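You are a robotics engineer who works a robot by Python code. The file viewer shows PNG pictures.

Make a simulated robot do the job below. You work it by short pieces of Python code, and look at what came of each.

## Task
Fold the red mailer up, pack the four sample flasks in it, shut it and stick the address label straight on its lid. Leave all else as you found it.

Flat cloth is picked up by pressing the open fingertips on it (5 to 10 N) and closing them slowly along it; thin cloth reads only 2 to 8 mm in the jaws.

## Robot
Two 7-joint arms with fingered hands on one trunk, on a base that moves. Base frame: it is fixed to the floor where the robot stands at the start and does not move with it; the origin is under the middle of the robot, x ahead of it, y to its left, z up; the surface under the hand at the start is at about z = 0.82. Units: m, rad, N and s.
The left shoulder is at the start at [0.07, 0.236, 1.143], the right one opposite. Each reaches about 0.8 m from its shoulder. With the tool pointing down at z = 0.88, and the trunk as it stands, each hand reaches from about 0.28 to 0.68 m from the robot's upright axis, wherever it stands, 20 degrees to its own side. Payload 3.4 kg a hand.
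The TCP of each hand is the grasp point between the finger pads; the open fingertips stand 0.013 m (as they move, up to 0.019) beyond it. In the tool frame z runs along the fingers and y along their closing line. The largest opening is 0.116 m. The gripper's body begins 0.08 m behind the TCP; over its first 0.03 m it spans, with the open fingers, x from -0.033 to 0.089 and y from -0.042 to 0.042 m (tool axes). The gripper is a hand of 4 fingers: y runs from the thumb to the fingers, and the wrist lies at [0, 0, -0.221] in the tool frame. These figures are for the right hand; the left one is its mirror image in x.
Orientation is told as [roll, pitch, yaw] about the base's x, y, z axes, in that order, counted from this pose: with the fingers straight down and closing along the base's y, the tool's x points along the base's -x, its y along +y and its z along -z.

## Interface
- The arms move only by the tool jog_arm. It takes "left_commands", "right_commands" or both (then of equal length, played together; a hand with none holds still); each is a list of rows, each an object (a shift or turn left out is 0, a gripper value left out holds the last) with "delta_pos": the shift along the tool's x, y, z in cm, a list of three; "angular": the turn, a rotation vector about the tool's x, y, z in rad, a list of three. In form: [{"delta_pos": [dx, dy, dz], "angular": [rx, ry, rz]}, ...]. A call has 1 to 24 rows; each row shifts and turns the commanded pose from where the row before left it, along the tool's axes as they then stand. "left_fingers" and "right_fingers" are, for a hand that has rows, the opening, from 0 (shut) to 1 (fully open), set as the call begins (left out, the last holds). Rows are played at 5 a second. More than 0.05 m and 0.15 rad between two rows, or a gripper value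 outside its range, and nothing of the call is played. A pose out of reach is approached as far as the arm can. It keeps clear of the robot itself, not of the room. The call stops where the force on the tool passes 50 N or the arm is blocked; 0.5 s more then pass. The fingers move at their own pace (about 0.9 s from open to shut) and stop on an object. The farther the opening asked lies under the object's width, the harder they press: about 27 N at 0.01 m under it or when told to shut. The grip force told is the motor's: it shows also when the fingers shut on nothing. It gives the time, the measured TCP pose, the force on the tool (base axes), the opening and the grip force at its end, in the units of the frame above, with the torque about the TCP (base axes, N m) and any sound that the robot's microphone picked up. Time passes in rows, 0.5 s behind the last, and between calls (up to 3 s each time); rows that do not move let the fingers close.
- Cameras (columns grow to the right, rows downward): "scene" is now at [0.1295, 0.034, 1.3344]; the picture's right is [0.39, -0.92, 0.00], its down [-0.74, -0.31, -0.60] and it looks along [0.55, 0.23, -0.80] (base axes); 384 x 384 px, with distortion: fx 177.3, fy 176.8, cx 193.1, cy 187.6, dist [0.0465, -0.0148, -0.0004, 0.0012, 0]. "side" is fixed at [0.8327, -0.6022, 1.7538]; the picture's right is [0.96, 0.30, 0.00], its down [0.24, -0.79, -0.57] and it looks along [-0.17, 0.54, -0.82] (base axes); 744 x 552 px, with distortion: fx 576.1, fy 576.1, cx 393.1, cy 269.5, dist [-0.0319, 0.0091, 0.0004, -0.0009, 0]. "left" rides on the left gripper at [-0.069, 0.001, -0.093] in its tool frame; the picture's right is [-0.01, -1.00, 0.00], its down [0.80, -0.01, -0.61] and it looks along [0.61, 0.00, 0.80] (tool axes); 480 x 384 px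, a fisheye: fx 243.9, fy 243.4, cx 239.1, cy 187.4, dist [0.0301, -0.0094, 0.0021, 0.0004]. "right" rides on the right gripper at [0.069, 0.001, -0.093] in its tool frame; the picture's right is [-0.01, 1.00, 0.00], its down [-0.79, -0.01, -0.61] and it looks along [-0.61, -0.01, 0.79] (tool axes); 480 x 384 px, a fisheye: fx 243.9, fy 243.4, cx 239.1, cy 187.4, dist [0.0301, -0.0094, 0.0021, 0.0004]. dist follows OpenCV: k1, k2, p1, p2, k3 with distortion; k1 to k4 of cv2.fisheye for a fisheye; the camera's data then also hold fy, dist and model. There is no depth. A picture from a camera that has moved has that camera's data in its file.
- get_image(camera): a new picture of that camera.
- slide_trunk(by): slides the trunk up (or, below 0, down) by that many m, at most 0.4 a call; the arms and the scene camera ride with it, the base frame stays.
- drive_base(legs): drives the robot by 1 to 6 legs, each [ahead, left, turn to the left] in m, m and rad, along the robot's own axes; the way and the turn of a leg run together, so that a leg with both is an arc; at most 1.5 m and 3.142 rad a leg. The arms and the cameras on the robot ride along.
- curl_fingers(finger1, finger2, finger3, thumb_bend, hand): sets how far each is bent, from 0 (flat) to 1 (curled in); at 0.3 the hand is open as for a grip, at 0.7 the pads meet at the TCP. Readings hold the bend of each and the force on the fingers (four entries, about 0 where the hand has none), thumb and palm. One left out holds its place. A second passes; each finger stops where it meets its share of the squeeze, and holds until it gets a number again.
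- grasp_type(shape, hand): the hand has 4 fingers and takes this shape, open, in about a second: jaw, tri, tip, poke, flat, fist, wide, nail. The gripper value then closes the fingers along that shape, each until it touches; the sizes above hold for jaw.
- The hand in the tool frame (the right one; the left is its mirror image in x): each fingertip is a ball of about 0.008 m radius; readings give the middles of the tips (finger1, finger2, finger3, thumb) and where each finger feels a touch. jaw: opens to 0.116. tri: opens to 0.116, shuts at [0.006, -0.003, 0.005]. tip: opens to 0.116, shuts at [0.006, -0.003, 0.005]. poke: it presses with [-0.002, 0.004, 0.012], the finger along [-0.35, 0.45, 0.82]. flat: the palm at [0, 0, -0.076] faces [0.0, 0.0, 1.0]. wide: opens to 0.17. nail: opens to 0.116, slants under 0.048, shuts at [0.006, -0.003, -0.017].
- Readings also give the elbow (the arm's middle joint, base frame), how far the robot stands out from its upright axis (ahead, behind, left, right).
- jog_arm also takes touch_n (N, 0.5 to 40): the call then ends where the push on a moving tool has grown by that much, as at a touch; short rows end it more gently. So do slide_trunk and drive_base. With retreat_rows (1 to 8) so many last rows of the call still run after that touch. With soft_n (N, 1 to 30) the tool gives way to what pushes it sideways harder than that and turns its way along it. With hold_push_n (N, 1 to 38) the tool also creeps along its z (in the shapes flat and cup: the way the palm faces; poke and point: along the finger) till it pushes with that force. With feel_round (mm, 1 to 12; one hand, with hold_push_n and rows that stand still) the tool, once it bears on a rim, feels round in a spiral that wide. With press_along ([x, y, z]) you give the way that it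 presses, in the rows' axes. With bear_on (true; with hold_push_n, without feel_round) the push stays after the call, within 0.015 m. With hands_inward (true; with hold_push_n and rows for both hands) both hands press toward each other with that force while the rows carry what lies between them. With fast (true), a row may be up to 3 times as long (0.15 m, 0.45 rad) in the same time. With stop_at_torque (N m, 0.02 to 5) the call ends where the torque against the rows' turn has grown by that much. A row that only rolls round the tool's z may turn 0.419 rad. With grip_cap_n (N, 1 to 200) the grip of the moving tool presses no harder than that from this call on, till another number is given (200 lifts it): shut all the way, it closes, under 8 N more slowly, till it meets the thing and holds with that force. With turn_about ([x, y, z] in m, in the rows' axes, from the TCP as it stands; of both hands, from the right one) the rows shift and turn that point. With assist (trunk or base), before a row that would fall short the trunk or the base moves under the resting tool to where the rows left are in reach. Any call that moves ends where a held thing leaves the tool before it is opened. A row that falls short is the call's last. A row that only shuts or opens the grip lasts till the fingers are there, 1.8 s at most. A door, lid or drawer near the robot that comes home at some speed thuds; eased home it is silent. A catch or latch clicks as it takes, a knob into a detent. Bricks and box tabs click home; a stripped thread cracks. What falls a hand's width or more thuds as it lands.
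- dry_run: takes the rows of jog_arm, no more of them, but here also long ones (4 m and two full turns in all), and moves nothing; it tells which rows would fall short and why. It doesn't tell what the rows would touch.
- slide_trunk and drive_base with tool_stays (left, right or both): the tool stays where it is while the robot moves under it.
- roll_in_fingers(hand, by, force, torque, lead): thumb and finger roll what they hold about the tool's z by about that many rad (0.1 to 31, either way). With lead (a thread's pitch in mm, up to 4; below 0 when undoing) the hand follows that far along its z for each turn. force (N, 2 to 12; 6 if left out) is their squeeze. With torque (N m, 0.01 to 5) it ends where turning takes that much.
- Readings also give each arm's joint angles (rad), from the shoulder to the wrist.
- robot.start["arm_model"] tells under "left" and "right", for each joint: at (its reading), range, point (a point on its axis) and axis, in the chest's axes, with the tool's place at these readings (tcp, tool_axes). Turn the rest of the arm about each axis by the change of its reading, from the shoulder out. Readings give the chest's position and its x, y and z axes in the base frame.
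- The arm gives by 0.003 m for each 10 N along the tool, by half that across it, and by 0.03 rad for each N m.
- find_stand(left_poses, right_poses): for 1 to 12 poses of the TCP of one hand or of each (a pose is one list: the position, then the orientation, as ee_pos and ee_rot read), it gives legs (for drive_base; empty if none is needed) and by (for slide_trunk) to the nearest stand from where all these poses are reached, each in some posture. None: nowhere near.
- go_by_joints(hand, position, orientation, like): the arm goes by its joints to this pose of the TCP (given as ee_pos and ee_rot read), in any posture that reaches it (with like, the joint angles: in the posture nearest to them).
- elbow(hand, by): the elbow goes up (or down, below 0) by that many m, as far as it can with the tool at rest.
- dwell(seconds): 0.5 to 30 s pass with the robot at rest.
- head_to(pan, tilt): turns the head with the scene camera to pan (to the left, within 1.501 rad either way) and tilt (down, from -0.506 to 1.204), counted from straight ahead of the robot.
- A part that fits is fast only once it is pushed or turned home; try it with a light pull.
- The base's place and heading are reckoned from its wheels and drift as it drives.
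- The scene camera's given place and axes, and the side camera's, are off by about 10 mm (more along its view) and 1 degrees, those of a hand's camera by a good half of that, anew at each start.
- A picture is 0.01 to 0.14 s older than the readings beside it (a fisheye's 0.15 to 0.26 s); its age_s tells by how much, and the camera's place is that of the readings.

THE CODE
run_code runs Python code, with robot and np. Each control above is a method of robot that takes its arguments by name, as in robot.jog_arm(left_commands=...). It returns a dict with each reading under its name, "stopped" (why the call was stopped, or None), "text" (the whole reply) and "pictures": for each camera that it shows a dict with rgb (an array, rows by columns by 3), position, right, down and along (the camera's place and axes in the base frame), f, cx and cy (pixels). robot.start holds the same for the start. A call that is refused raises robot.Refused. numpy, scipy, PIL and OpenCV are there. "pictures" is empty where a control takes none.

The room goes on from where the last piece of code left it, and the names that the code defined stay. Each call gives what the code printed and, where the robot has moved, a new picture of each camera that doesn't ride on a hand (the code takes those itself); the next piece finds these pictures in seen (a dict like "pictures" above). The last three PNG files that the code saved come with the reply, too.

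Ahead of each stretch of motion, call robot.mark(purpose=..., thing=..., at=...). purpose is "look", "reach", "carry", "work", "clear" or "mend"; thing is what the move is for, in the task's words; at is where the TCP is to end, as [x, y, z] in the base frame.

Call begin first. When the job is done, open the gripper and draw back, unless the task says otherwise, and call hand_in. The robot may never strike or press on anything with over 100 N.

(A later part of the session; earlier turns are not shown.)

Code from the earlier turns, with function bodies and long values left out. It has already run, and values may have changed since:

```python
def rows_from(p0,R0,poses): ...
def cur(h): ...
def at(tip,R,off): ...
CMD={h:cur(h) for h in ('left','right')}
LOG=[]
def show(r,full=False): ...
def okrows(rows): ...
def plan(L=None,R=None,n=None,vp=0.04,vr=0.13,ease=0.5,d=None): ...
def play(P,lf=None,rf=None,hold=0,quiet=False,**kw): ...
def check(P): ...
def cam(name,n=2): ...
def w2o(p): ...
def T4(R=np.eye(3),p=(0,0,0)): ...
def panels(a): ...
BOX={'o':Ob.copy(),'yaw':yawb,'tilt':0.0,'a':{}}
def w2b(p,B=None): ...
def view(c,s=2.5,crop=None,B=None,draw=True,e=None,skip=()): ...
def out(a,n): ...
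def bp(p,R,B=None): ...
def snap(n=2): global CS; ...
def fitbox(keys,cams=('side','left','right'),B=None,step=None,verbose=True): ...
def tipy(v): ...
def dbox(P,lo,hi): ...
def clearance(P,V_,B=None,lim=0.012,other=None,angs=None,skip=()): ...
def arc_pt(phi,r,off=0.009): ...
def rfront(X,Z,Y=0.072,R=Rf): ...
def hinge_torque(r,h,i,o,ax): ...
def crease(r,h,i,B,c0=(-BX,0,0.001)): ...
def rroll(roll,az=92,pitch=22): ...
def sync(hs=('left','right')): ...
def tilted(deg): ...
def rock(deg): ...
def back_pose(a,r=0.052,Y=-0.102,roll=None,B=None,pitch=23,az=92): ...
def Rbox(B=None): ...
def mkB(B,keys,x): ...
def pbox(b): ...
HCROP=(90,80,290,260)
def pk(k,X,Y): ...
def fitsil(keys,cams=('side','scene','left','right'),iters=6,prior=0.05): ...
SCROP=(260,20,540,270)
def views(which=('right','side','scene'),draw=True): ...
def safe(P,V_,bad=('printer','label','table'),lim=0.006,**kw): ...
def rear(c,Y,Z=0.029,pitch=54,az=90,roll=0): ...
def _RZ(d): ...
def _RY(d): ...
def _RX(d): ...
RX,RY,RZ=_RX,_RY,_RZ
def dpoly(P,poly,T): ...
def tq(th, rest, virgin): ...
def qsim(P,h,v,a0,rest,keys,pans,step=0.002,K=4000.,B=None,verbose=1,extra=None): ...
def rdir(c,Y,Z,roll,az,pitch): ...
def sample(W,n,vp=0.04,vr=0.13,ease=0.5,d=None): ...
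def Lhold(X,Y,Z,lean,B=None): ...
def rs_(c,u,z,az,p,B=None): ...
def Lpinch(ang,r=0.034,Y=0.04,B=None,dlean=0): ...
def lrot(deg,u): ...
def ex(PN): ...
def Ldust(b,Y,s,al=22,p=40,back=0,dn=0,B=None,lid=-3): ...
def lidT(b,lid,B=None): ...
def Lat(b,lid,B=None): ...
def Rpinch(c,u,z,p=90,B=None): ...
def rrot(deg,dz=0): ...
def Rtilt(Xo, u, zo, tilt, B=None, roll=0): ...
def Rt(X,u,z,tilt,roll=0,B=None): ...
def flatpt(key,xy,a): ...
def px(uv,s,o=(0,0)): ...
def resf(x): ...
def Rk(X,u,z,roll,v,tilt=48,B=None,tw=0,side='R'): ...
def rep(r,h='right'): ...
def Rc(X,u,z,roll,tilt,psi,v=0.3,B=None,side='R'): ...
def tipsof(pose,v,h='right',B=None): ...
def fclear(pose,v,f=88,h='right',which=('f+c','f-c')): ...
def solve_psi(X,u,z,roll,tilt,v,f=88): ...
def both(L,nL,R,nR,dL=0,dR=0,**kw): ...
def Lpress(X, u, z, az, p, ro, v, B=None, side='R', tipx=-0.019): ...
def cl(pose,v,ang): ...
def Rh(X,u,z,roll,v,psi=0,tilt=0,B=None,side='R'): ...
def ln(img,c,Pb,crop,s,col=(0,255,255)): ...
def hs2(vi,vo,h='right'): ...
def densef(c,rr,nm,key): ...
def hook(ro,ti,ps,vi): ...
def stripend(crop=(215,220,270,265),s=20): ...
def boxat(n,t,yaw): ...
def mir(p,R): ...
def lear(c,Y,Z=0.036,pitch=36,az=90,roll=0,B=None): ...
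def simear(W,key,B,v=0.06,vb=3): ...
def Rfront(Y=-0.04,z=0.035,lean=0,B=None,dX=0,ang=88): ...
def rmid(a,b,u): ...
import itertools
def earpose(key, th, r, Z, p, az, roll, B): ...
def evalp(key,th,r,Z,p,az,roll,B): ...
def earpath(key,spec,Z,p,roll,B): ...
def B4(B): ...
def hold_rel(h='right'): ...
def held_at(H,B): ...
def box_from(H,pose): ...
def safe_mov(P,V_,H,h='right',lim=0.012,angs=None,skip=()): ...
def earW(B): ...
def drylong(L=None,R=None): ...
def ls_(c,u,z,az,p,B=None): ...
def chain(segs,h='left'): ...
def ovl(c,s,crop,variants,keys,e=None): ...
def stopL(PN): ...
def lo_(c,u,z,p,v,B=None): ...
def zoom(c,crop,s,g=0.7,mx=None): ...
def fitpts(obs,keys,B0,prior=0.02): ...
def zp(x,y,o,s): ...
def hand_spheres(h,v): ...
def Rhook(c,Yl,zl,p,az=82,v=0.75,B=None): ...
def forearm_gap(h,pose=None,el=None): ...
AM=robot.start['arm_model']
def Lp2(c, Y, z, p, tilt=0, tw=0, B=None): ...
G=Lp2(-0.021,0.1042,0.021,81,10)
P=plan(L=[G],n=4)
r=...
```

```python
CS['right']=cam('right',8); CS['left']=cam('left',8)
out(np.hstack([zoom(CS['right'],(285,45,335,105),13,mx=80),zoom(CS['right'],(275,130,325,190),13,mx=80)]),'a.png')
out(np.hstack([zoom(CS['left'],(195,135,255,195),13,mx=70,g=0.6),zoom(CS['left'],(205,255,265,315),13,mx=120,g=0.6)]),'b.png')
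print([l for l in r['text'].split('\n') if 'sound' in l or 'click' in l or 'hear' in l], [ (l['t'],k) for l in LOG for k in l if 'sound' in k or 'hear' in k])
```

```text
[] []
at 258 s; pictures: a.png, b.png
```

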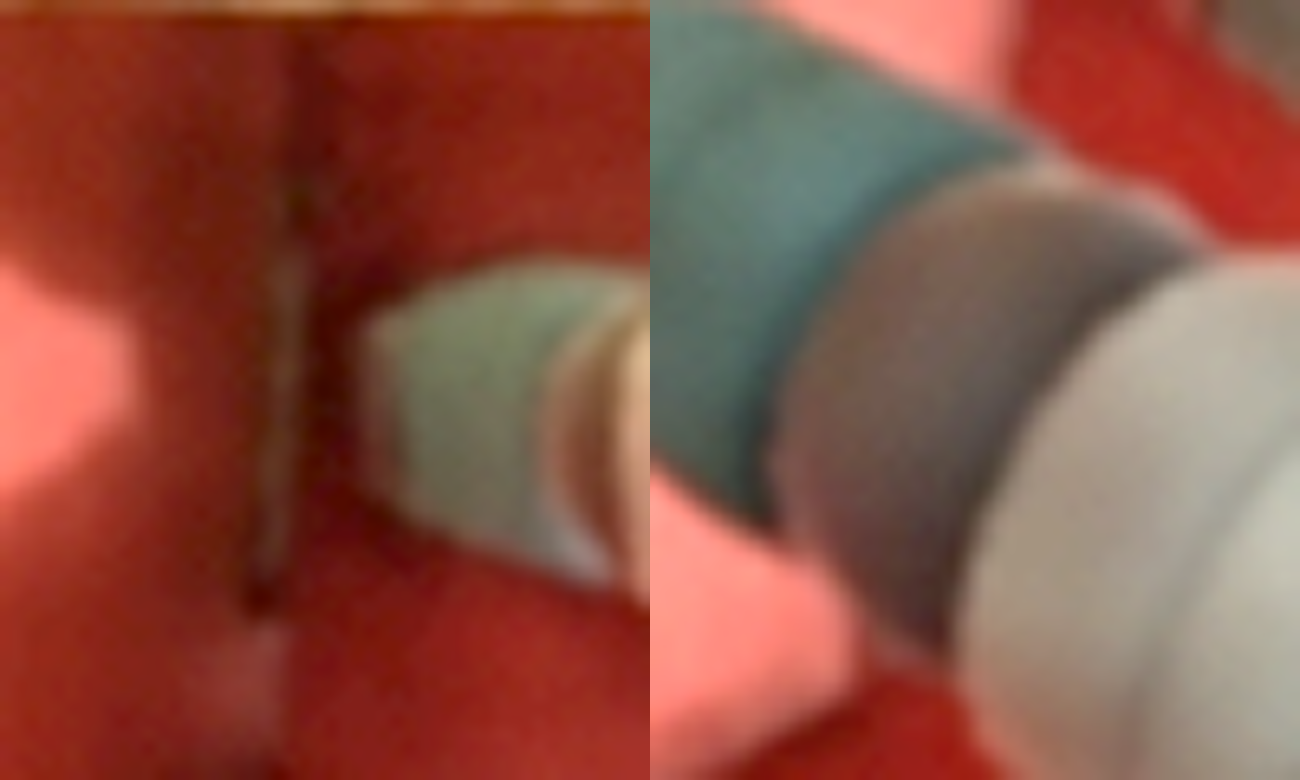

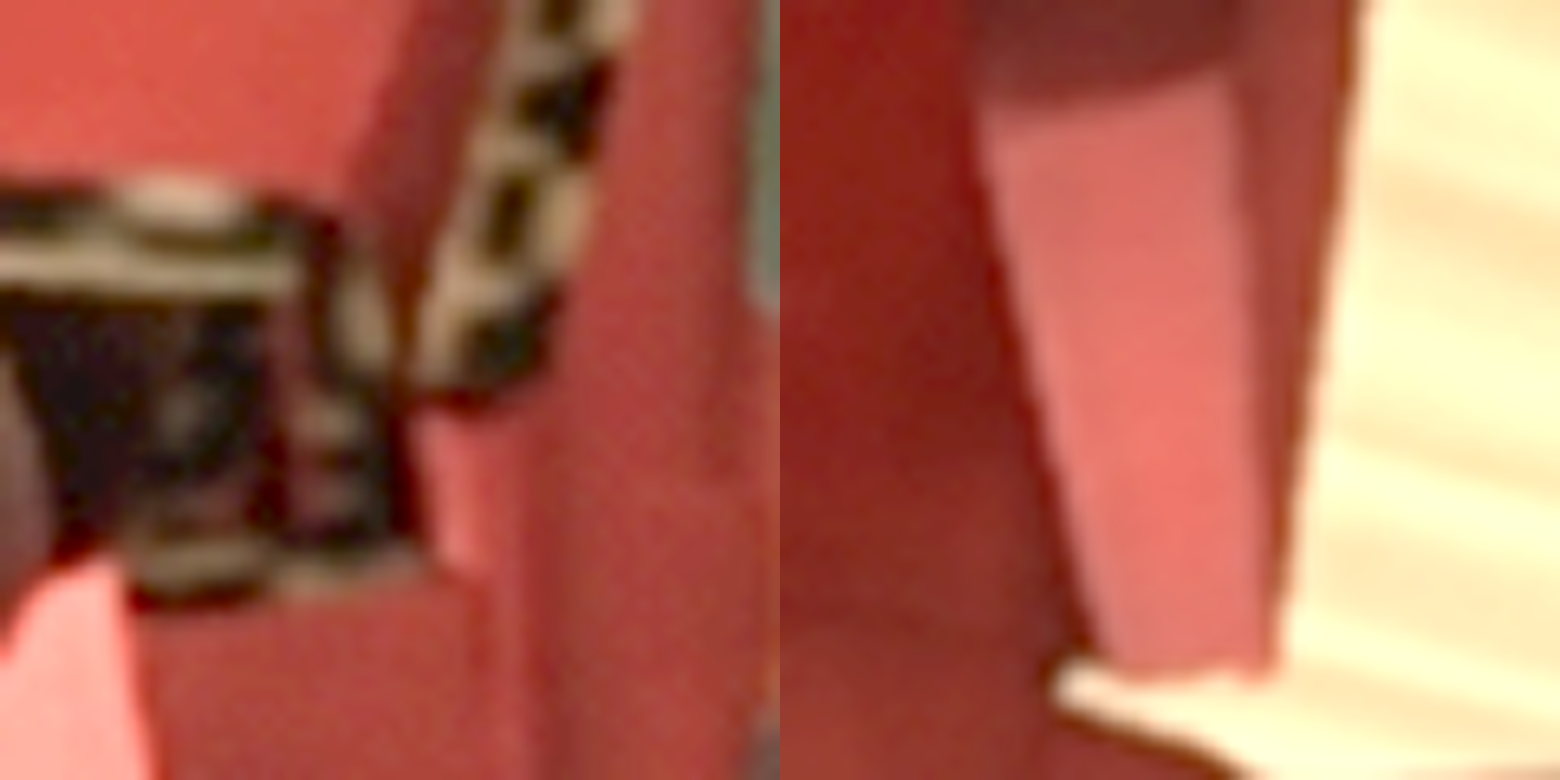

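```python
Bf=boxat(0.552,0.235,0)
HL=hold_rel('left'); HL[2,3]-=0.001
def Bmix(B0,B1,u):
    B=mkB(B0,[],[]); B['o']=B0['o']*(1-u)+B1['o']*u; B['yaw']=B0['yaw']*(1-u)+B1['yaw']*u; return B
def rel(pose,B=None): return np.linalg.inv(B4(B or BOX))@T4(pose[1],pose[0])
Hp=Lpress(0.02,0.098,0.088,-78,36,0,0.3,side='L')
pr,Rr=CMD['right']
WR=[(pr+[0,0,0.02],Rr),Lpress(0.005,0.05,0.088,-84,43,0,0.3,side='L'),Hp]
Q=plan(R=WR,n=11)['right']
us=np.clip((np.arange(1,12)-2)/9,0,1); us=us*us*(3-2*us)
P={'left':[held_at(HL,Bmix(BOX,Bf,u)) for u in us],'right':[held_at(rel(q),Bmix(BOX,Bf,u)) for q,u in zip(Q,us)]}
print([okrows(rows_from(*CMD[h],P[h])) for h in P]); check(P)
safe_mov(P,{'left':0.05,'right':0.3},HL,h='left',skip=('efL','ebL'))
for X in(0.014,0.02,0.026):
    Hq=Lpress(X,0.099,0.0745,-78,36,0,0.3,side='L'); print(tipsof(Hq,0.3)); safe({'right':[Hq]},{'left':0.05,'right':0.3},show=0.012)
```

```text
[True, True]
11 rows: every row is in reach
{'l table:f+ctip': (0.0109, 0), 'l table:f-ctip': (0.0075, 0), 'l base:f+ctip': (0.0084, 0), 'l base:f-ctip': (0.0073, 0), 'l f:f+cprox': (0.0074, 0), 'l f:f+cmid': (0.0097, 0), 'l oL:f+cmid': (0.009, 0), 'l oL:f+ctip': (0.0042, 0), 'l oL:f-cmid': (0.0065, 0), 'l oL:f-ctip': (-0.0006, 0), 'l oL:f+omid': (0.009, 0), 'l oL:f+otip': (0.0042, 0), 'l oL:f-omid': (0.0065, 0), 'l oL:f-otip': (-0.0006, 0), 'l iL:f+cmid': (0.0032, 0), 'l iL:f+ctip': (-0.0016, 0), 'l iL:f-ctip': (0.0052, 0), 'l iL:f+omid': (0.0032, 0), 'l iL:f+otip': (-0.0016, 0), 'l iL:f-otip': (0.0052, 0), 'hands': (0.0044, 10), 'r lid:lug': (-0.0017, 8), 'r b:f-otip': (0.008, 10), 'r lid:f+oprox': (0.0063, 10), 'r lid:f+omid': (0.0035, 10), 'r lid:f+otip': (0.0032, 10), 'r tuck:wrist': (0.0108, 8), 'r b:f-omid': (0.0093, 10), 'r lid:wrist': (0.0109, 8), 'r dR:wrist': (0.0119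, 8), 'r dL:f+omid': (0.0065, 10), 'r dL:f+otip': (0.0047, 10)}
[[14, 99, 75], [51, 91, 75], [45, 62, 33], [8, 70, 33]]
{'r b:f+otip': (0.0108, 0), 'r ebL:f+ctip': (0.0105, 0), 'r ebL:f+otip': (0.0082, 0), 'r lid:f+oprox': (0.012, 0), 'r lid:f+omid': (0.0092, 0), 'r lid:f+otip': (0.0089, 0), 'r lid:lug': (0.0051, 0), 'r dL:f+omid': (0.0109, 0), 'r dL:f+otip': (0.0096, 0), 'r oL:f+cmid': (0.011, 0), 'r oL:f+ctip': (0.0028, 0), 'r oL:f+otip': (0.0089, 0), 'r sL:f+cmid': (0.0087, 0), 'r sL:f+ctip': (0.0002, 0), 'r sL:f+otip': (0.0042, 0), 'r iL:f+cmid': (0.0087, 0), 'r iL:f+ctip': (0.0002, 0), 'r iL:f+otip': (0.0042, 0), 'hands': (0.0029, 0, 'f+omid', 'f-ctip')}
[[20, 99, 75], [57, 91, 75], [51, 62, 33], [14, 70, 33]]
{'r b:f+omid': (0.0119, 0), 'r b:f+otip': (0.0058, 0), 'r b:f-omid': (0.0088, 0), 'r b:f-otip': (0.0074, 0), 'r ebL:f+ctip': (0.0082, 0), 'r ebL:f+otip': (0.0081, 0), 'r lid:f+oprox': (0.006, 0), 'r lid:f+omid': (0.0032, 0), 'r lid:f+otip': (0.0029, 0), 'r lid:lug': (-0.0009, 0), 'r lid:wrist': (0.0115, 0), 'r dL:f+omid': (0.0056, 0), 'r dL:f+otip': (0.0039, 0), 'r oL:f+cmid': (0.011, 0), 'r oL:f+ctip': (0.0028, 0), 'r oL:f+otip': (0.0089, 0), 'r sL:f+cmid': (0.0087, 0), 'r sL:f+ctip': (0.0002, 0), 'r sL:f+otip': (0.0042, 0), 'r iL:f+cmid': (0.0087, 0), 'r iL:f+ctip': (0.0002, 0), 'r iL:f+otip': (0.0042, 0), 'r dR:wrist': (0.0115, 0), 'hands': (0.0073, 0, 'f+omid', 'f-ctip')}
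[[26, 99, 75], [63, 91, 75], [57, 62, 33], [20, 70, 33]]
{'r b:f+omid': (0.0091, 0), 'r b:f+otip': (0.0017, 0), 'r b:f-oprox': (0.0087, 0), 'r b:f-omid': (0.0028, 0), 'r b:f-otip': (0.0014, 0), 'r ebL:f+ctip': (0.0058, 0), 'r ebL:f+otip': (0.0081, 0), 'r lid:f+oprox': (-0.0, 0), 'r lid:f+omid': (-0.0028, 0), 'r lid:f+otip': (-0.0031, 0), 'r lid:f-oprox': (0.012, 0), 'r lid:palm': (0.0078, 0), 'r lid:lug': (-0.0069, 0), 'r lid:wrist': (0.0055, 0), 'r tuck:wrist': (0.0063, 0), 'r dL:f+omid': (0.0011, 0), 'r dL:f+otip': (-0.0012, 0), 'r oL:f+cmid': (0.011, 0), 'r oL:f+ctip': (0.0028, 0), 'r oL:f+otip': (0.0089, 0), 'r sL:f+cmid': (0.0087, 0), 'r sL:f+ctip': (0.0002, 0), 'r sL:f+otip': (0.0042, 0), 'r iL:f+cmid': (0.0087, 0), 'r iL:f+ctip': (0.0002, 0), 'r iL:f+otip': (0.0042, 0), 'r dR:wrist': (0.0055, 0), 'hands': (0.0122, 0, 'f+omid', 'f-ctip')}
at 258 s; pictures: scene, side
```

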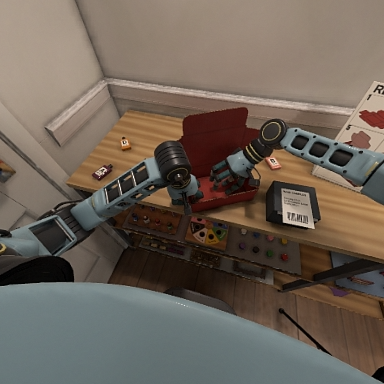

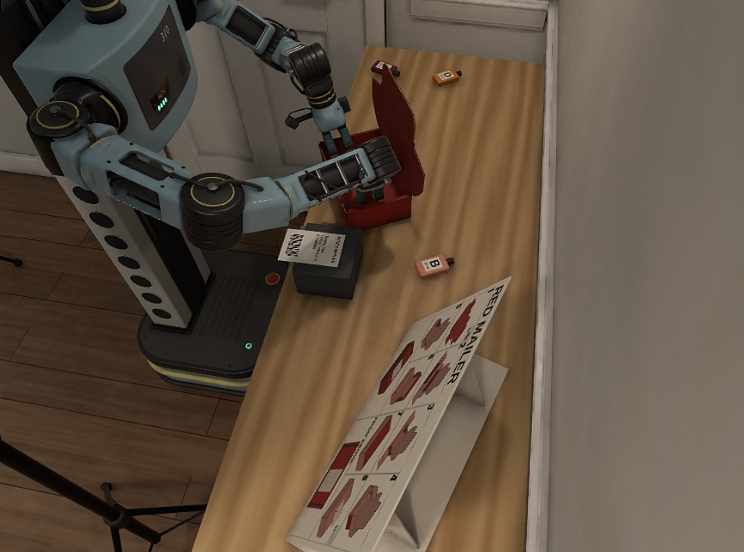

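```python
PN=panels(BOX['a']); cL,rL,nL=hand_spheres('left',0.05); WLs=w2b(CMD['left'][0]+cL@CMD['left'][1].T)
def press_clear(X,az,p,ro,v,tipx=-0.019,z=0.0745,u=0.099):
    H=Lpress(X,u,z,az,p,ro,v,side='L',tipx=tipx); c,rr,nm=hand_spheres('right',v); W=w2b(H[0]+c@H[1].T)
    a=min((dpoly(W,*PN[k])-rr).min() for k in('lid','b','dL','dR','tuck','f','sR','iR','base'))
    m=np.array([not(n.startswith('f+c') and not n.endswith('prox')) for n in nm])
    w=min((dpoly(W[m],*PN[k])-rr[m]).min() for k in('iL','sL'))
    h=(np.linalg.norm(W[:,None]-WLs[None],axis=2)-rr[:,None]-rL[None]).min()
    return round(a,4),round(w,4),round(h,4)
res=[]
for X,az,p,ro,v in itertools.product((0.012,0.018,0.024,0.03),(-90,-82,-74,-66,-58),(22,30,38,46),(-30,-15,0,15,30),(0.06,0.3)):
    a,w,h=press_clear(X,az,p,ro,v); res.append((min(a+0.004,w+0.007,h),X,az,p,ro,v,a,w,h))
for x in sorted(res)[::-1][:14]: print(np.round(x,4).tolist())
```

```text
[0.0053, 0.024, -66.0, 22.0, 0.0, 0.3, 0.0013, 0.0102, 0.0056]
[0.0051, 0.024, -66.0, 30.0, 0.0, 0.3, 0.0013, 0.0105, 0.0051]
[0.0046, 0.024, -66.0, 38.0, 0.0, 0.3, 0.0013, 0.0105, 0.0046]
[0.0046, 0.018, -74.0, 46.0, 0.0, 0.3, 0.0055, 0.0062, 0.0046]
[0.0044, 0.024, -66.0, 46.0, 0.0, 0.3, 0.0013, 0.0105, 0.0044]
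[0.0041, 0.018, -74.0, 38.0, 0.0, 0.3, 0.0055, 0.0062, 0.0041]
[0.0038, 0.024, -66.0, 46.0, 15.0, 0.3, -0.0002, 0.0099, 0.0054]
[0.0038, 0.024, -66.0, 46.0, 15.0, 0.06, -0.0002, 0.0098, 0.0039]
[0.0038, 0.018, -74.0, 30.0, 0.0, 0.3, 0.0055, 0.0062, 0.0038]
[0.0035, 0.024, -66.0, 38.0, 15.0, 0.06, -0.0001, 0.0077, 0.0035]
[0.0035, 0.024, -74.0, 46.0, 0.0, 0.3, -0.0005, 0.0062, 0.0089]
[0.0035, 0.024, -74.0, 38.0, 0.0, 0.3, -0.0005, 0.0062, 0.0087]
[0.0035, 0.024, -74.0, 38.0, 0.0, 0.06, -0.0005, 0.0062, 0.004]
[0.0035, 0.024, -74.0, 30.0, 0.0, 0.3, -0.0005, 0.0062, 0.0085]
at 258 s; pictures: none, as the robot has not moved
```

```python
res=[]
for X,az,p,ro,v in itertools.product((0.004,0.008,0.012,0.016),(-86,-80,-74,-68),(26,34,42,50,58),(-10,0,10),(0.4,0.5,0.6,0.7)):
    a,w,h=press_clear(X,az,p,ro,v); res.append((min(a+0.004,w+0.009,h),X,az,p,ro,v,a,w,h))
for x in sorted(res)[::-1][:14]: print(np.round(x,4).tolist())
```

```text
[0.0094, 0.016, -80.0, 50.0, -10.0, 0.5, 0.0054, 0.0051, 0.0105]
[0.0094, 0.016, -80.0, 42.0, -10.0, 0.5, 0.0054, 0.0043, 0.0096]
[0.0093, 0.016, -80.0, 50.0, -10.0, 0.6, 0.0061, 0.0051, 0.0093]
[0.0092, 0.016, -80.0, 58.0, -10.0, 0.6, 0.0061, 0.0059, 0.0092]
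[0.009, 0.016, -80.0, 58.0, -10.0, 0.7, 0.0075, 0.0059, 0.009]
[0.0087, 0.016, -80.0, 42.0, -10.0, 0.4, 0.0049, 0.0043, 0.0087]
[0.0086, 0.016, -80.0, 58.0, -10.0, 0.5, 0.0046, 0.0059, 0.0093]
[0.0081, 0.016, -74.0, 50.0, -10.0, 0.5, 0.0083, 0.0086, 0.0081]
[0.008, 0.016, -74.0, 42.0, -10.0, 0.5, 0.0054, 0.0079, 0.008]
[0.008, 0.016, -80.0, 50.0, -10.0, 0.4, 0.004, 0.0051, 0.0094]
[0.0079, 0.016, -74.0, 50.0, -10.0, 0.6, 0.0061, 0.0086, 0.0079]
[0.0074, 0.016, -74.0, 58.0, -10.0, 0.5, 0.0068, 0.0093, 0.0074]
[0.0073, 0.016, -74.0, 50.0, -10.0, 0.4, 0.0064, 0.0086, 0.0073]
[0.0071, 0.016, -80.0, 58.0, -10.0, 0.4, 0.0031, 0.0059, 0.009]
at 258 s; pictures: none, as the robot has not moved
```

```python
def RP(u,z,X=0.016,B=None): return Lpress(X,u,z,-80,48,-10,0.5,B=B,side='L')
Hp=RP(0.097,0.086)
WR=[(pr+[0,0,0.02],Rr),Lpress(0.0,0.06,0.087,-86,49,-5,0.5,side='L'),Hp]
Q=plan(R=WR,n=11)['right']
P={'left':[held_at(HL,Bmix(BOX,Bf,u)) for u in us],'right':[held_at(rel(q),Bmix(BOX,Bf,u)) for q,u in zip(Q,us)]}
print([okrows(rows_from(*CMD[h],P[h])) for h in P]); check(P)
safe_mov(P,{'left':0.05,'right':0.5},HL,h='left',skip=('efL','ebL','oL','iL'))
drylong([P['left'][5],P['left'][-1]],[P['right'][5],P['right'][-1],RP(0.099,0.070,B=Bf)])
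```

```text
[True, True]
11 rows: every row is in reach
{'l table:f+ctip': (0.0109, 0), 'l table:f-ctip': (0.0075, 0), 'l base:f+ctip': (0.0084, 0), 'l base:f-ctip': (0.0073, 0), 'l f:f+cprox': (0.0074, 0), 'l f:f+cmid': (0.0097, 0), 'r table:f-ctip': (0.0091, 0), 'r table:f-otip': (0.0091, 0), 'r base:f-cmid': (0.01, 0), 'r base:f-ctip': (0.0066, 0), 'r base:f-omid': (0.01, 0), 'r base:f-otip': (0.0066, 0), 'hands': (0.0001, 5), 'r lid:lug': (0.0048, 7), 'r tuck:wrist': (0.0081, 7), 'r lid:f+oprox': (0.0082, 10), 'r lid:f+omid': (0.006, 10), 'r lid:f+otip': (0.0082, 10), 'r dL:f+otip': (0.0112, 10), 'r sL:f+ctip': (0.0118, 10)}
every row is in reach
at 258 s; pictures: scene, side
```

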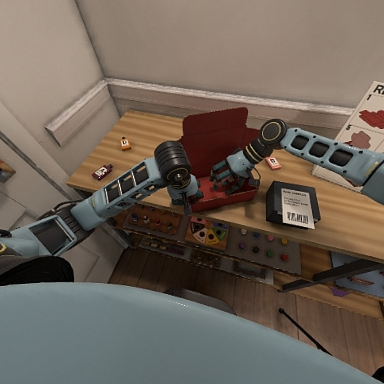

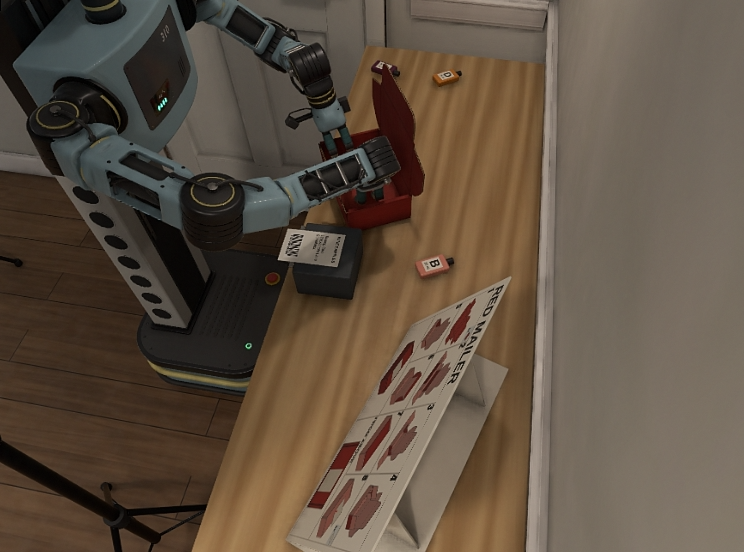

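```python
WR=[(pr+[0,0,0.02],Rr),Lpress(0.004,0.035,0.087,-82,48,-8,0.5,side='L')]
Q=plan(R=WR,n=11)['right']
P={'left':[held_at(HL,Bmix(BOX,Bf,u)) for u in us],'right':[held_at(rel(q),Bmix(BOX,Bf,u)) for q,u in zip(Q,us)]}
safe_mov(P,{'left':0.05,'right':0.5},HL,h='left',skip=('efL','ebL','oL','iL','base'))
robot.mark(purpose='carry',thing='red mailer',at=P['left'][-1][0].round(3).tolist())
r=play(P,rf=0.5,hold=0,quiet=True); BOX.update(mkB(Bf,[],[])); BOX['a'].update(b=87.5,lid=1,oL=90,sL=90,iL=180,efL=90,ebL=90); rep(r,'left'); rep(r,'right'); show(r)
snap(3); fitsil(['x','y','yaw','b','lid'])
out(np.hstack([view(CS['side'],3,SCROP),view(CS['scene'],750/180,HCROP)[:750]]),'a.png')
out(np.hstack([view(CS['left'],1.8,e=None),view(CS['right'],1.8)]),'b.png')
out(np.hstack([zoom(CS['left'],(150,20,350,220),3.5,mx=130),zoom(CS['right'],(220,20,420,220),3.5,mx=130)]),'c.png')
```

```text
{'l table:f+ctip': (0.0109, 0), 'l table:f-ctip': (0.0075, 0), 'l f:f+cprox': (0.0074, 0), 'l f:f+cmid': (0.0097, 0), 'r table:f-cmid': (0.0111, 0), 'r table:f-ctip': (0.0077, 0), 'r table:f-omid': (0.0111, 0), 'r table:f-otip': (0.0077, 0), 'hands': (0.0149, 0)}
left tips [[-39.5, 91.7, 21.9], [-2.1, 91.9, 27.8], [-1.4, 111.0, 24.9], [-38.7, 110.0, 19.5]] F [0.6 0.  0.5] [0.66, 0.66, 0.72, 0.77]
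right tips [[3.8, 35.2, 87.3], [40.2, 26.9, 82.5], [23.0, -26.2, 33.0], [-13.7, -16.3, 38.0]] F [0.3 1.  0. ] [0.5, 0.5, 0.5, 0.5]
t: 261.0
left_ee_pos: [0.486, 0.4031, 0.8473]
left_ee_rot: [0.152, 0.169, -3.02]
left_wrist_force: [0.6, 0.1, 0.5]
left_finger_gap: 0.0098
left_grasp_force: 27.4
left_finger forces: [20.5, 22.8, 22.9, 0.1, 20.4, 0.0]
left_touch: [[-0.0192, 0.0112, 0.0019], [0.0188, 0.0119, 0.0015], [0.0189, 0.0003, 0.0036], [-0.0175, 0.0009, 0.0021]]
left_joint angles: [0.552, 0.763, -0.541, 1.923, -2.157, 1.7, 2.238]
left_elbow: [0.1835, 0.5617, 0.9729]
right_ee_pos: [0.5325, 0.3033, 0.8857]
right_ee_rot: [0.728, 0.095, -0.118]
right_wrist_force: [0.2, 1.0, 0.0]
right_finger_gap: 0.0579
right_grasp_force: 0.1
right_finger forces: [0.0, 0.1, 0.1, 0.0, 0.0, 0.0]
right_joint angles: [1.602, 0.278, -1.878, 1.422, 2.011, -0.6, -0.394]
right_elbow: [0.4089, -0.111, 1.1355]
left joints allow a turn about the tool's z of: [5.411, -1.047]
right joints allow a turn about the tool's z of: [3.84, -2.618]
box n,t [0.5508 0.23  ] dz 0.0005 yaw rel 0.3 tilt 0.0 roll 0.0 {'f': 87.3, 'efL': 90.0, 'efR': 90.0, 'b': 87.1, 'lid': -0.8, 'ebR': 90.0, 'tuck': 0.0, 'oR': 90.0, 'sR': 90.0, 'iR': 180.0, 'dL': 0.0, 'oL': 90.0, 'ebL': 90.0, 'sL': 90.0, 'iL': 180.0}
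{'side': 118, 'scene': 151, 'left': 53, 'right': 44} rms 1.26
at 261 s; pictures: scene, side, a.png, b.png, c.png
```

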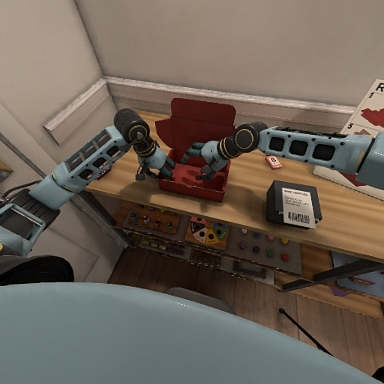

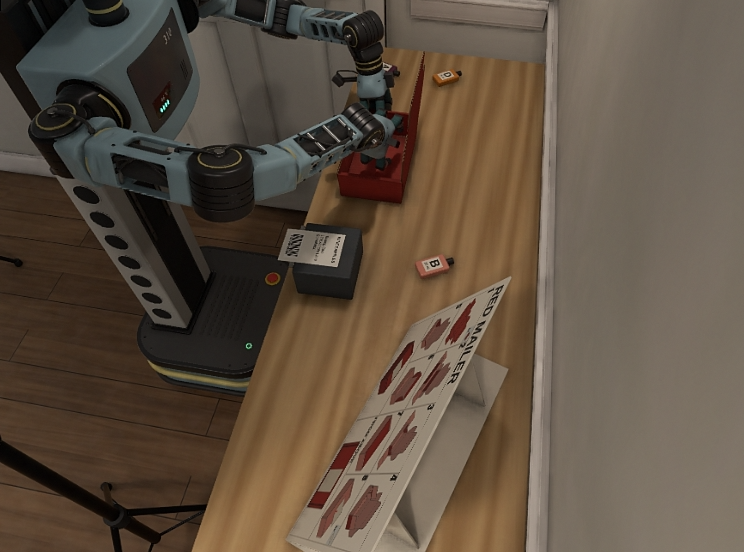

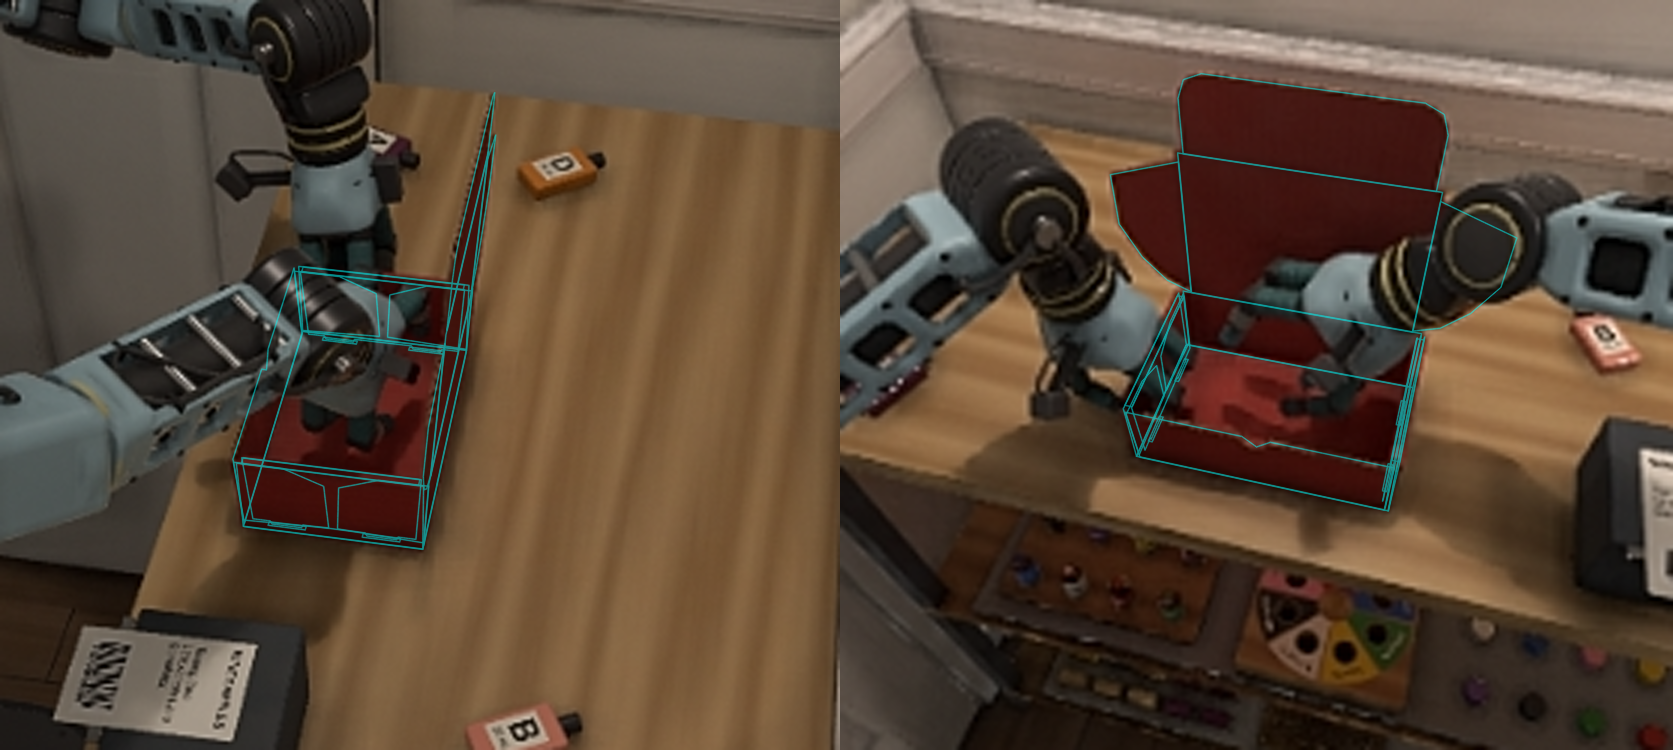

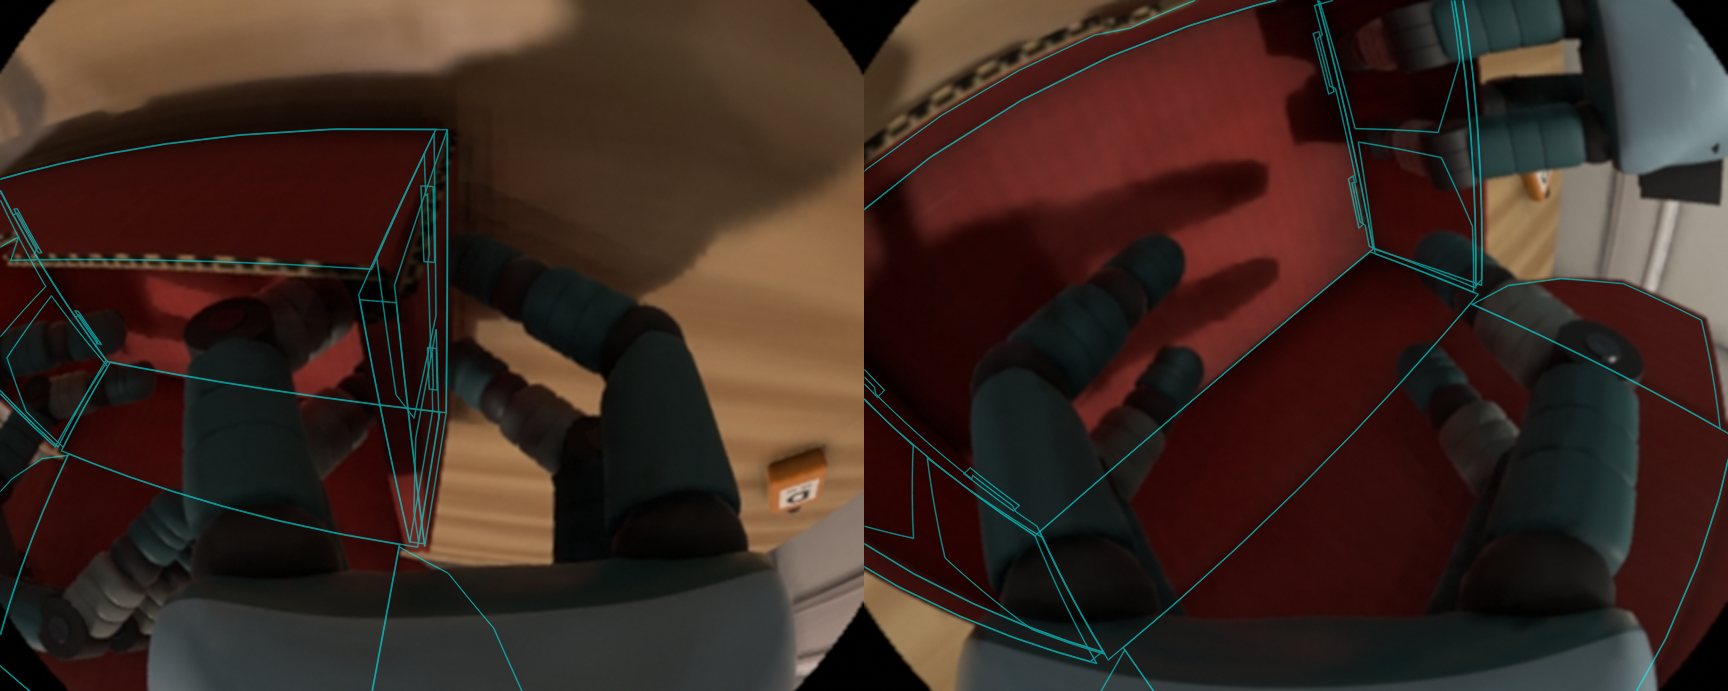

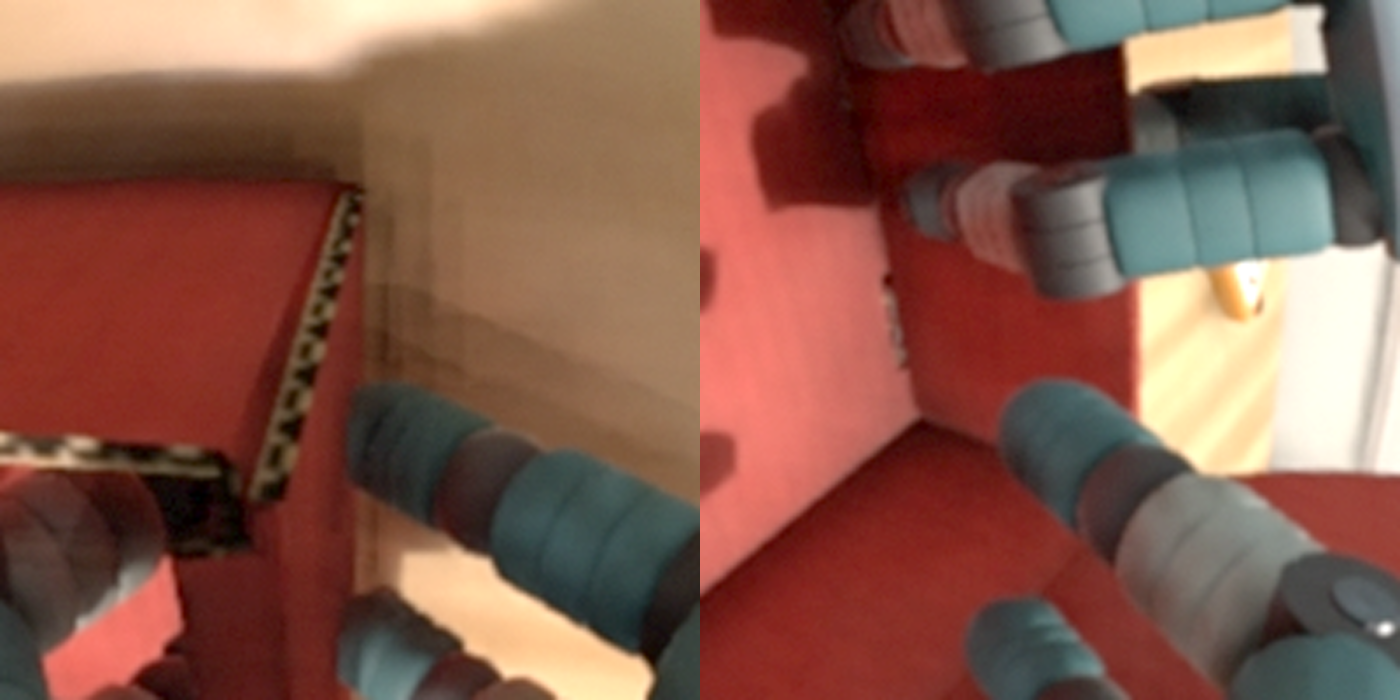

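```python
CS['right']=cam('right',6); z0=zoom(CS['right'],(255,80,305,140),13,mx=150)
out(z0,'a.png')
Lq=(CMD['left'][0]-[0,0,0.0075],CMD['left'][1])
P=both([Lq],3,[RP(0.07,0.088,X=0.016),RP(0.101,0.086,X=0.017),RP(0.1015,0.077,X=0.017)],7)
safe(P,{'left':0.05,'right':0.5},skip=('efL','ebL','oL','iL','base'),show=0.008); check(P)
robot.mark(purpose='reach',thing='top of the left side wall',at=P['right'][-1][0].round(3).tolist())
r=play(P,hold=1,quiet=True); rep(r,'left'); rep(r,'right'); show(r)
snap(4)
out(np.hstack([view(CS['left'],1.8,e=None,draw=False),view(CS['right'],1.8,draw=False)]),'b.png')
out(np.hstack([zoom(CS['left'],(150,120,350,320),3.5,mx=130),zoom(CS['right'],(180,90,380,290),3.5,mx=130)]),'c.png')
```

```text
{'l table:f-ctip': (0.0, 2), 'hands': (0.01, 3, 'f+oprox', 'f+ctip'), 'l table:f+ctip': (0.0034, 6), 'l table:f-cmid': (0.0053, 2), 'l sL:f+cprox': (0.0061, 2), 'l table:f-otip': (0.0066, 2), 'l f:f+cprox': (0.0078, 2), 'r lid:f+omid': (0.007, 6), 'r lid:f+otip': (0.0077, 6), 'r sL:f+ctip': (0.0025, 6), 'r sL:f+otip': (0.0038, 6)}
7 rows: every row is in reach
left tips [[-38.1, 95.6, 19.7], [-1.6, 96.9, 27.4], [-0.5, 114.2, 24.8], [-37.4, 114.0, 18.8]] F [ 1.9  2.2 16. ] [0.65, 0.66, 0.73, 0.77]
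right tips [[16.7, 100.0, 77.1], [52.3, 89.3, 71.6], [30.7, 37.7, 22.3], [-5.2, 50.0, 28.1]] F [0.4 0.9 0.2] [0.5, 0.5, 0.5, 0.5]
t: 263.1
left_ee_pos: [0.4855, 0.4029, 0.8454]
left_ee_rot: [0.156, 0.178, -3.024]
left_wrist_force: [1.6, 2.4, 16.0]
left_finger_gap: 0.0106
left_grasp_force: 27.0
left_finger forces: [21.3, 23.8, 25.7, 0.0, 21.8, 0.1]
left_touch: [[-0.0187, 0.0104, 0.002], [0.0199, 0.0114, 0.0024], [0.0193, 0.0011, 0.0032], [-0.0184, 0.0014, 0.0027]]
left_joint angles: [0.543, 0.766, -0.539, 1.923, -2.161, 1.684, 2.229]
left_elbow: [0.1808, 0.561, 0.9733]
right_ee_pos: [0.5339, 0.3634, 0.8753]
right_ee_rot: [0.725, 0.116, -0.18]
right_wrist_force: [0.3, 0.9, 0.2]
right_finger_gap: 0.0579
right_grasp_force: 0.2
right_finger forces: [0.0, 0.0, 0.0, 0.0, 0.0, 0.0]
right_joint angles: [1.545, 0.056, -1.861, 1.189, 1.981, -0.6, -0.302]
right_elbow: [0.4032, -0.0529, 1.1246]
left joints allow a turn about the tool's z of: [5.411, -1.047]
right joints allow a turn about the tool's z of: [3.665, -2.618]
at 263 s; pictures: scene, side, a.png, b.png, c.png
```

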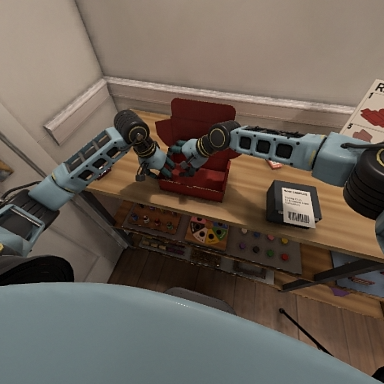

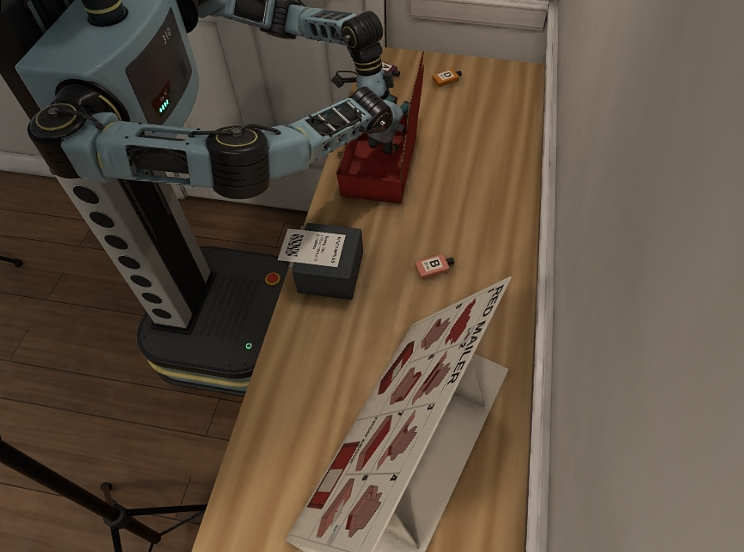

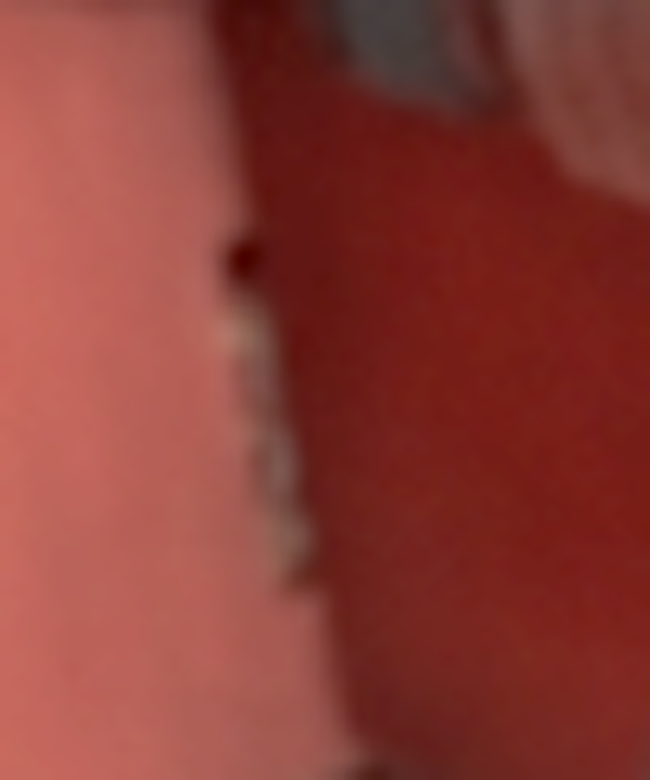

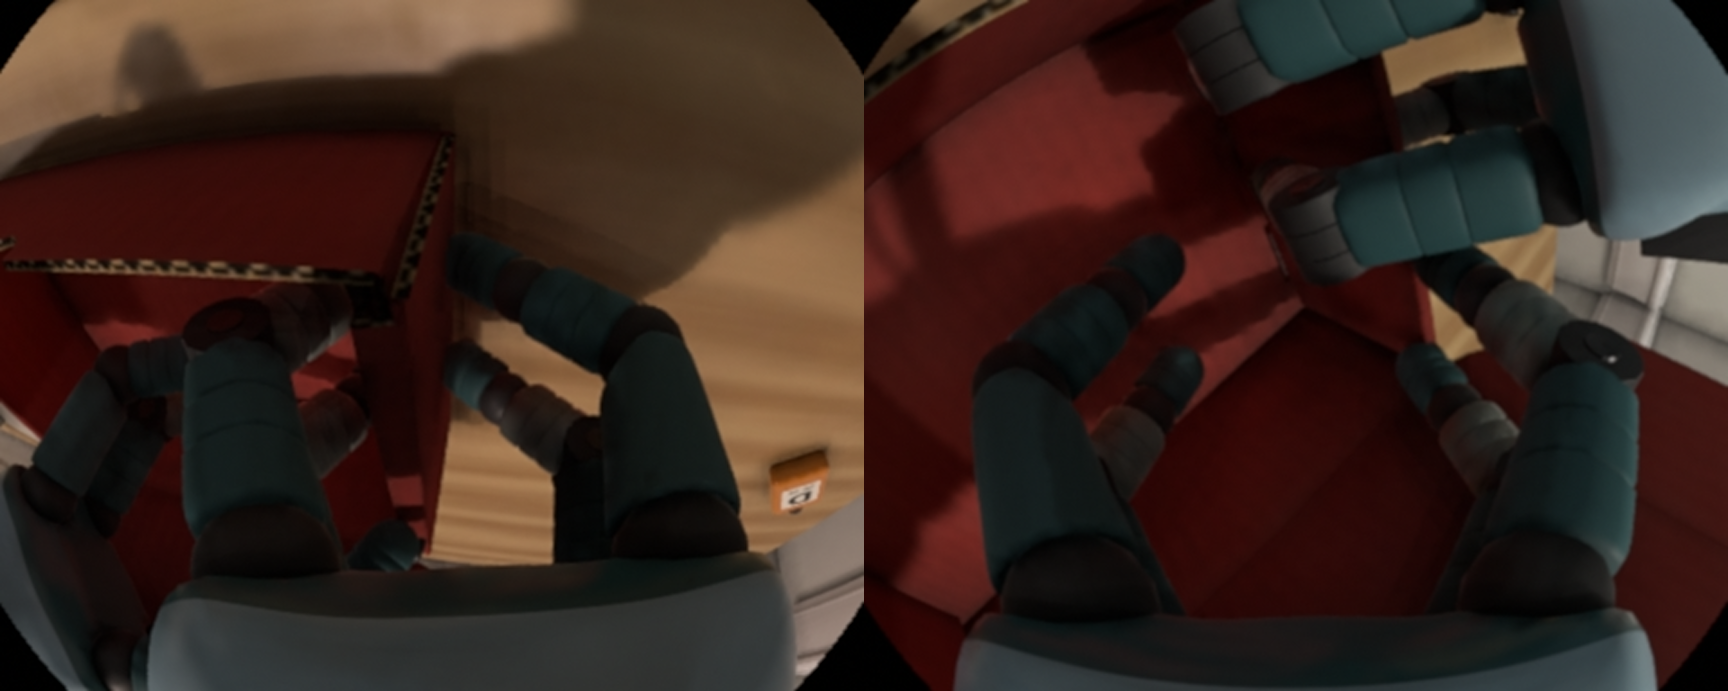

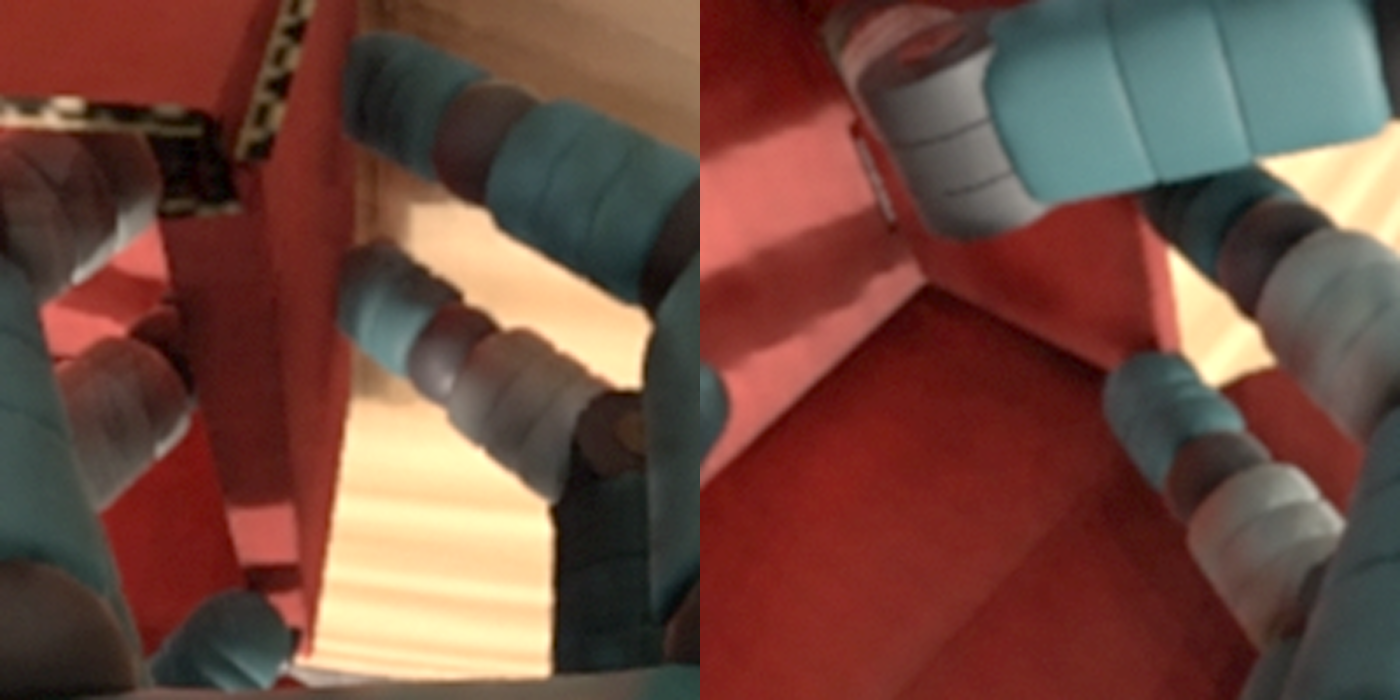

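```python
CSp=CS
pr,Rr=CMD['right']; Yd=Rbox()[:,1]
Pp={'right':[(pr+Yd*d,Rr) for d in (0.002,0.002,0.0012,0.0004,-0.0004,-0.0012,-0.002,-0.002,-0.002)]}
robot.mark(purpose='work',thing='top of the left side wall',at=(pr-[0,0,0.004]).round(3).tolist())
r=play(Pp,quiet=True,hold_push_n=28,press_along=(Rr.T@[0,0,-1.]).round(4).tolist()); rep(r,'left'); rep(r,'right'); show(r)
snap(4)
out(np.hstack([zoom(c['right'],(205,110,265,180),11,mx=130) for c in(CSp,CS)]),'a.png')
out(np.hstack([zoom(c['left'],(180,135,260,215),9,mx=70,g=0.6) for c in(CSp,CS)]),'b.png')
out(np.hstack([zoom(CS['left'],(150,120,350,320),3.5,mx=130),zoom(CS['right'],(180,90,380,290),3.5,mx=130)]),'c.png')
```

```text
left tips [[-39.1, 96.6, 18.4], [-2.3, 96.3, 25.8], [-1.4, 115.2, 23.6], [-38.9, 115.4, 17.7]] F [ 7.4  4.6 11.3] [0.65, 0.65, 0.73, 0.78]
right tips [[17.4, 101.7, 72.2], [54.2, 92.0, 67.0], [31.1, 38.6, 11.4], [-4.9, 50.6, 17.0]] F [-4.5 -2.1 27.2] [0.47, 0.47, 0.5, 0.5]
t: 265.5
left_ee_pos: [0.4844, 0.4038, 0.8442]
left_ee_rot: [0.148, 0.179, -3.025]
left_wrist_force: [7.5, 5.3, 11.1]
left_mean force: [6.79, 5.51, 11.29]
left_finger_gap: 0.0107
left_grasp_force: 26.8
left_finger forces: [21.8, 24.0, 27.8, 0.1, 22.2, 0.1]
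left_touch: [[-0.019, 0.0109, 0.0015], [0.0196, 0.0115, 0.0021], [0.0193, 0.0009, 0.0034], [-0.0194, 0.0024, 0.0016]]
left_joint angles: [0.546, 0.763, -0.546, 1.911, -2.168, 1.682, 2.225]
left_elbow: [0.1846, 0.5609, 0.9727]
right_ee_pos: [0.5337, 0.3629, 0.8655]
right_ee_rot: [0.774, 0.11, -0.173]
right_wrist_force: [-3.0, -1.4, 29.2]
right_mean force: [-4.21, -2.69, 27.25]
right_finger_gap: 0.061
right_grasp_force: 0.0
right_finger forces: [15.6, 13.2, 0.0, 0.0, 0.0, 0.0]
right_touch: [[0.018, 0.0377, 0.0086], [-0.016, 0.0463, 0.0135], -, -]
right_joint angles: [1.491, 0.077, -1.845, 1.192, 1.963, -0.55, -0.347]
right_elbow: [0.4049, -0.0578, 1.1071]
right joints allow a turn about the tool's z of: [3.665, -2.618]
heard: click, click
at 266 s; pictures: scene, side, a.png, b.png, c.png
```

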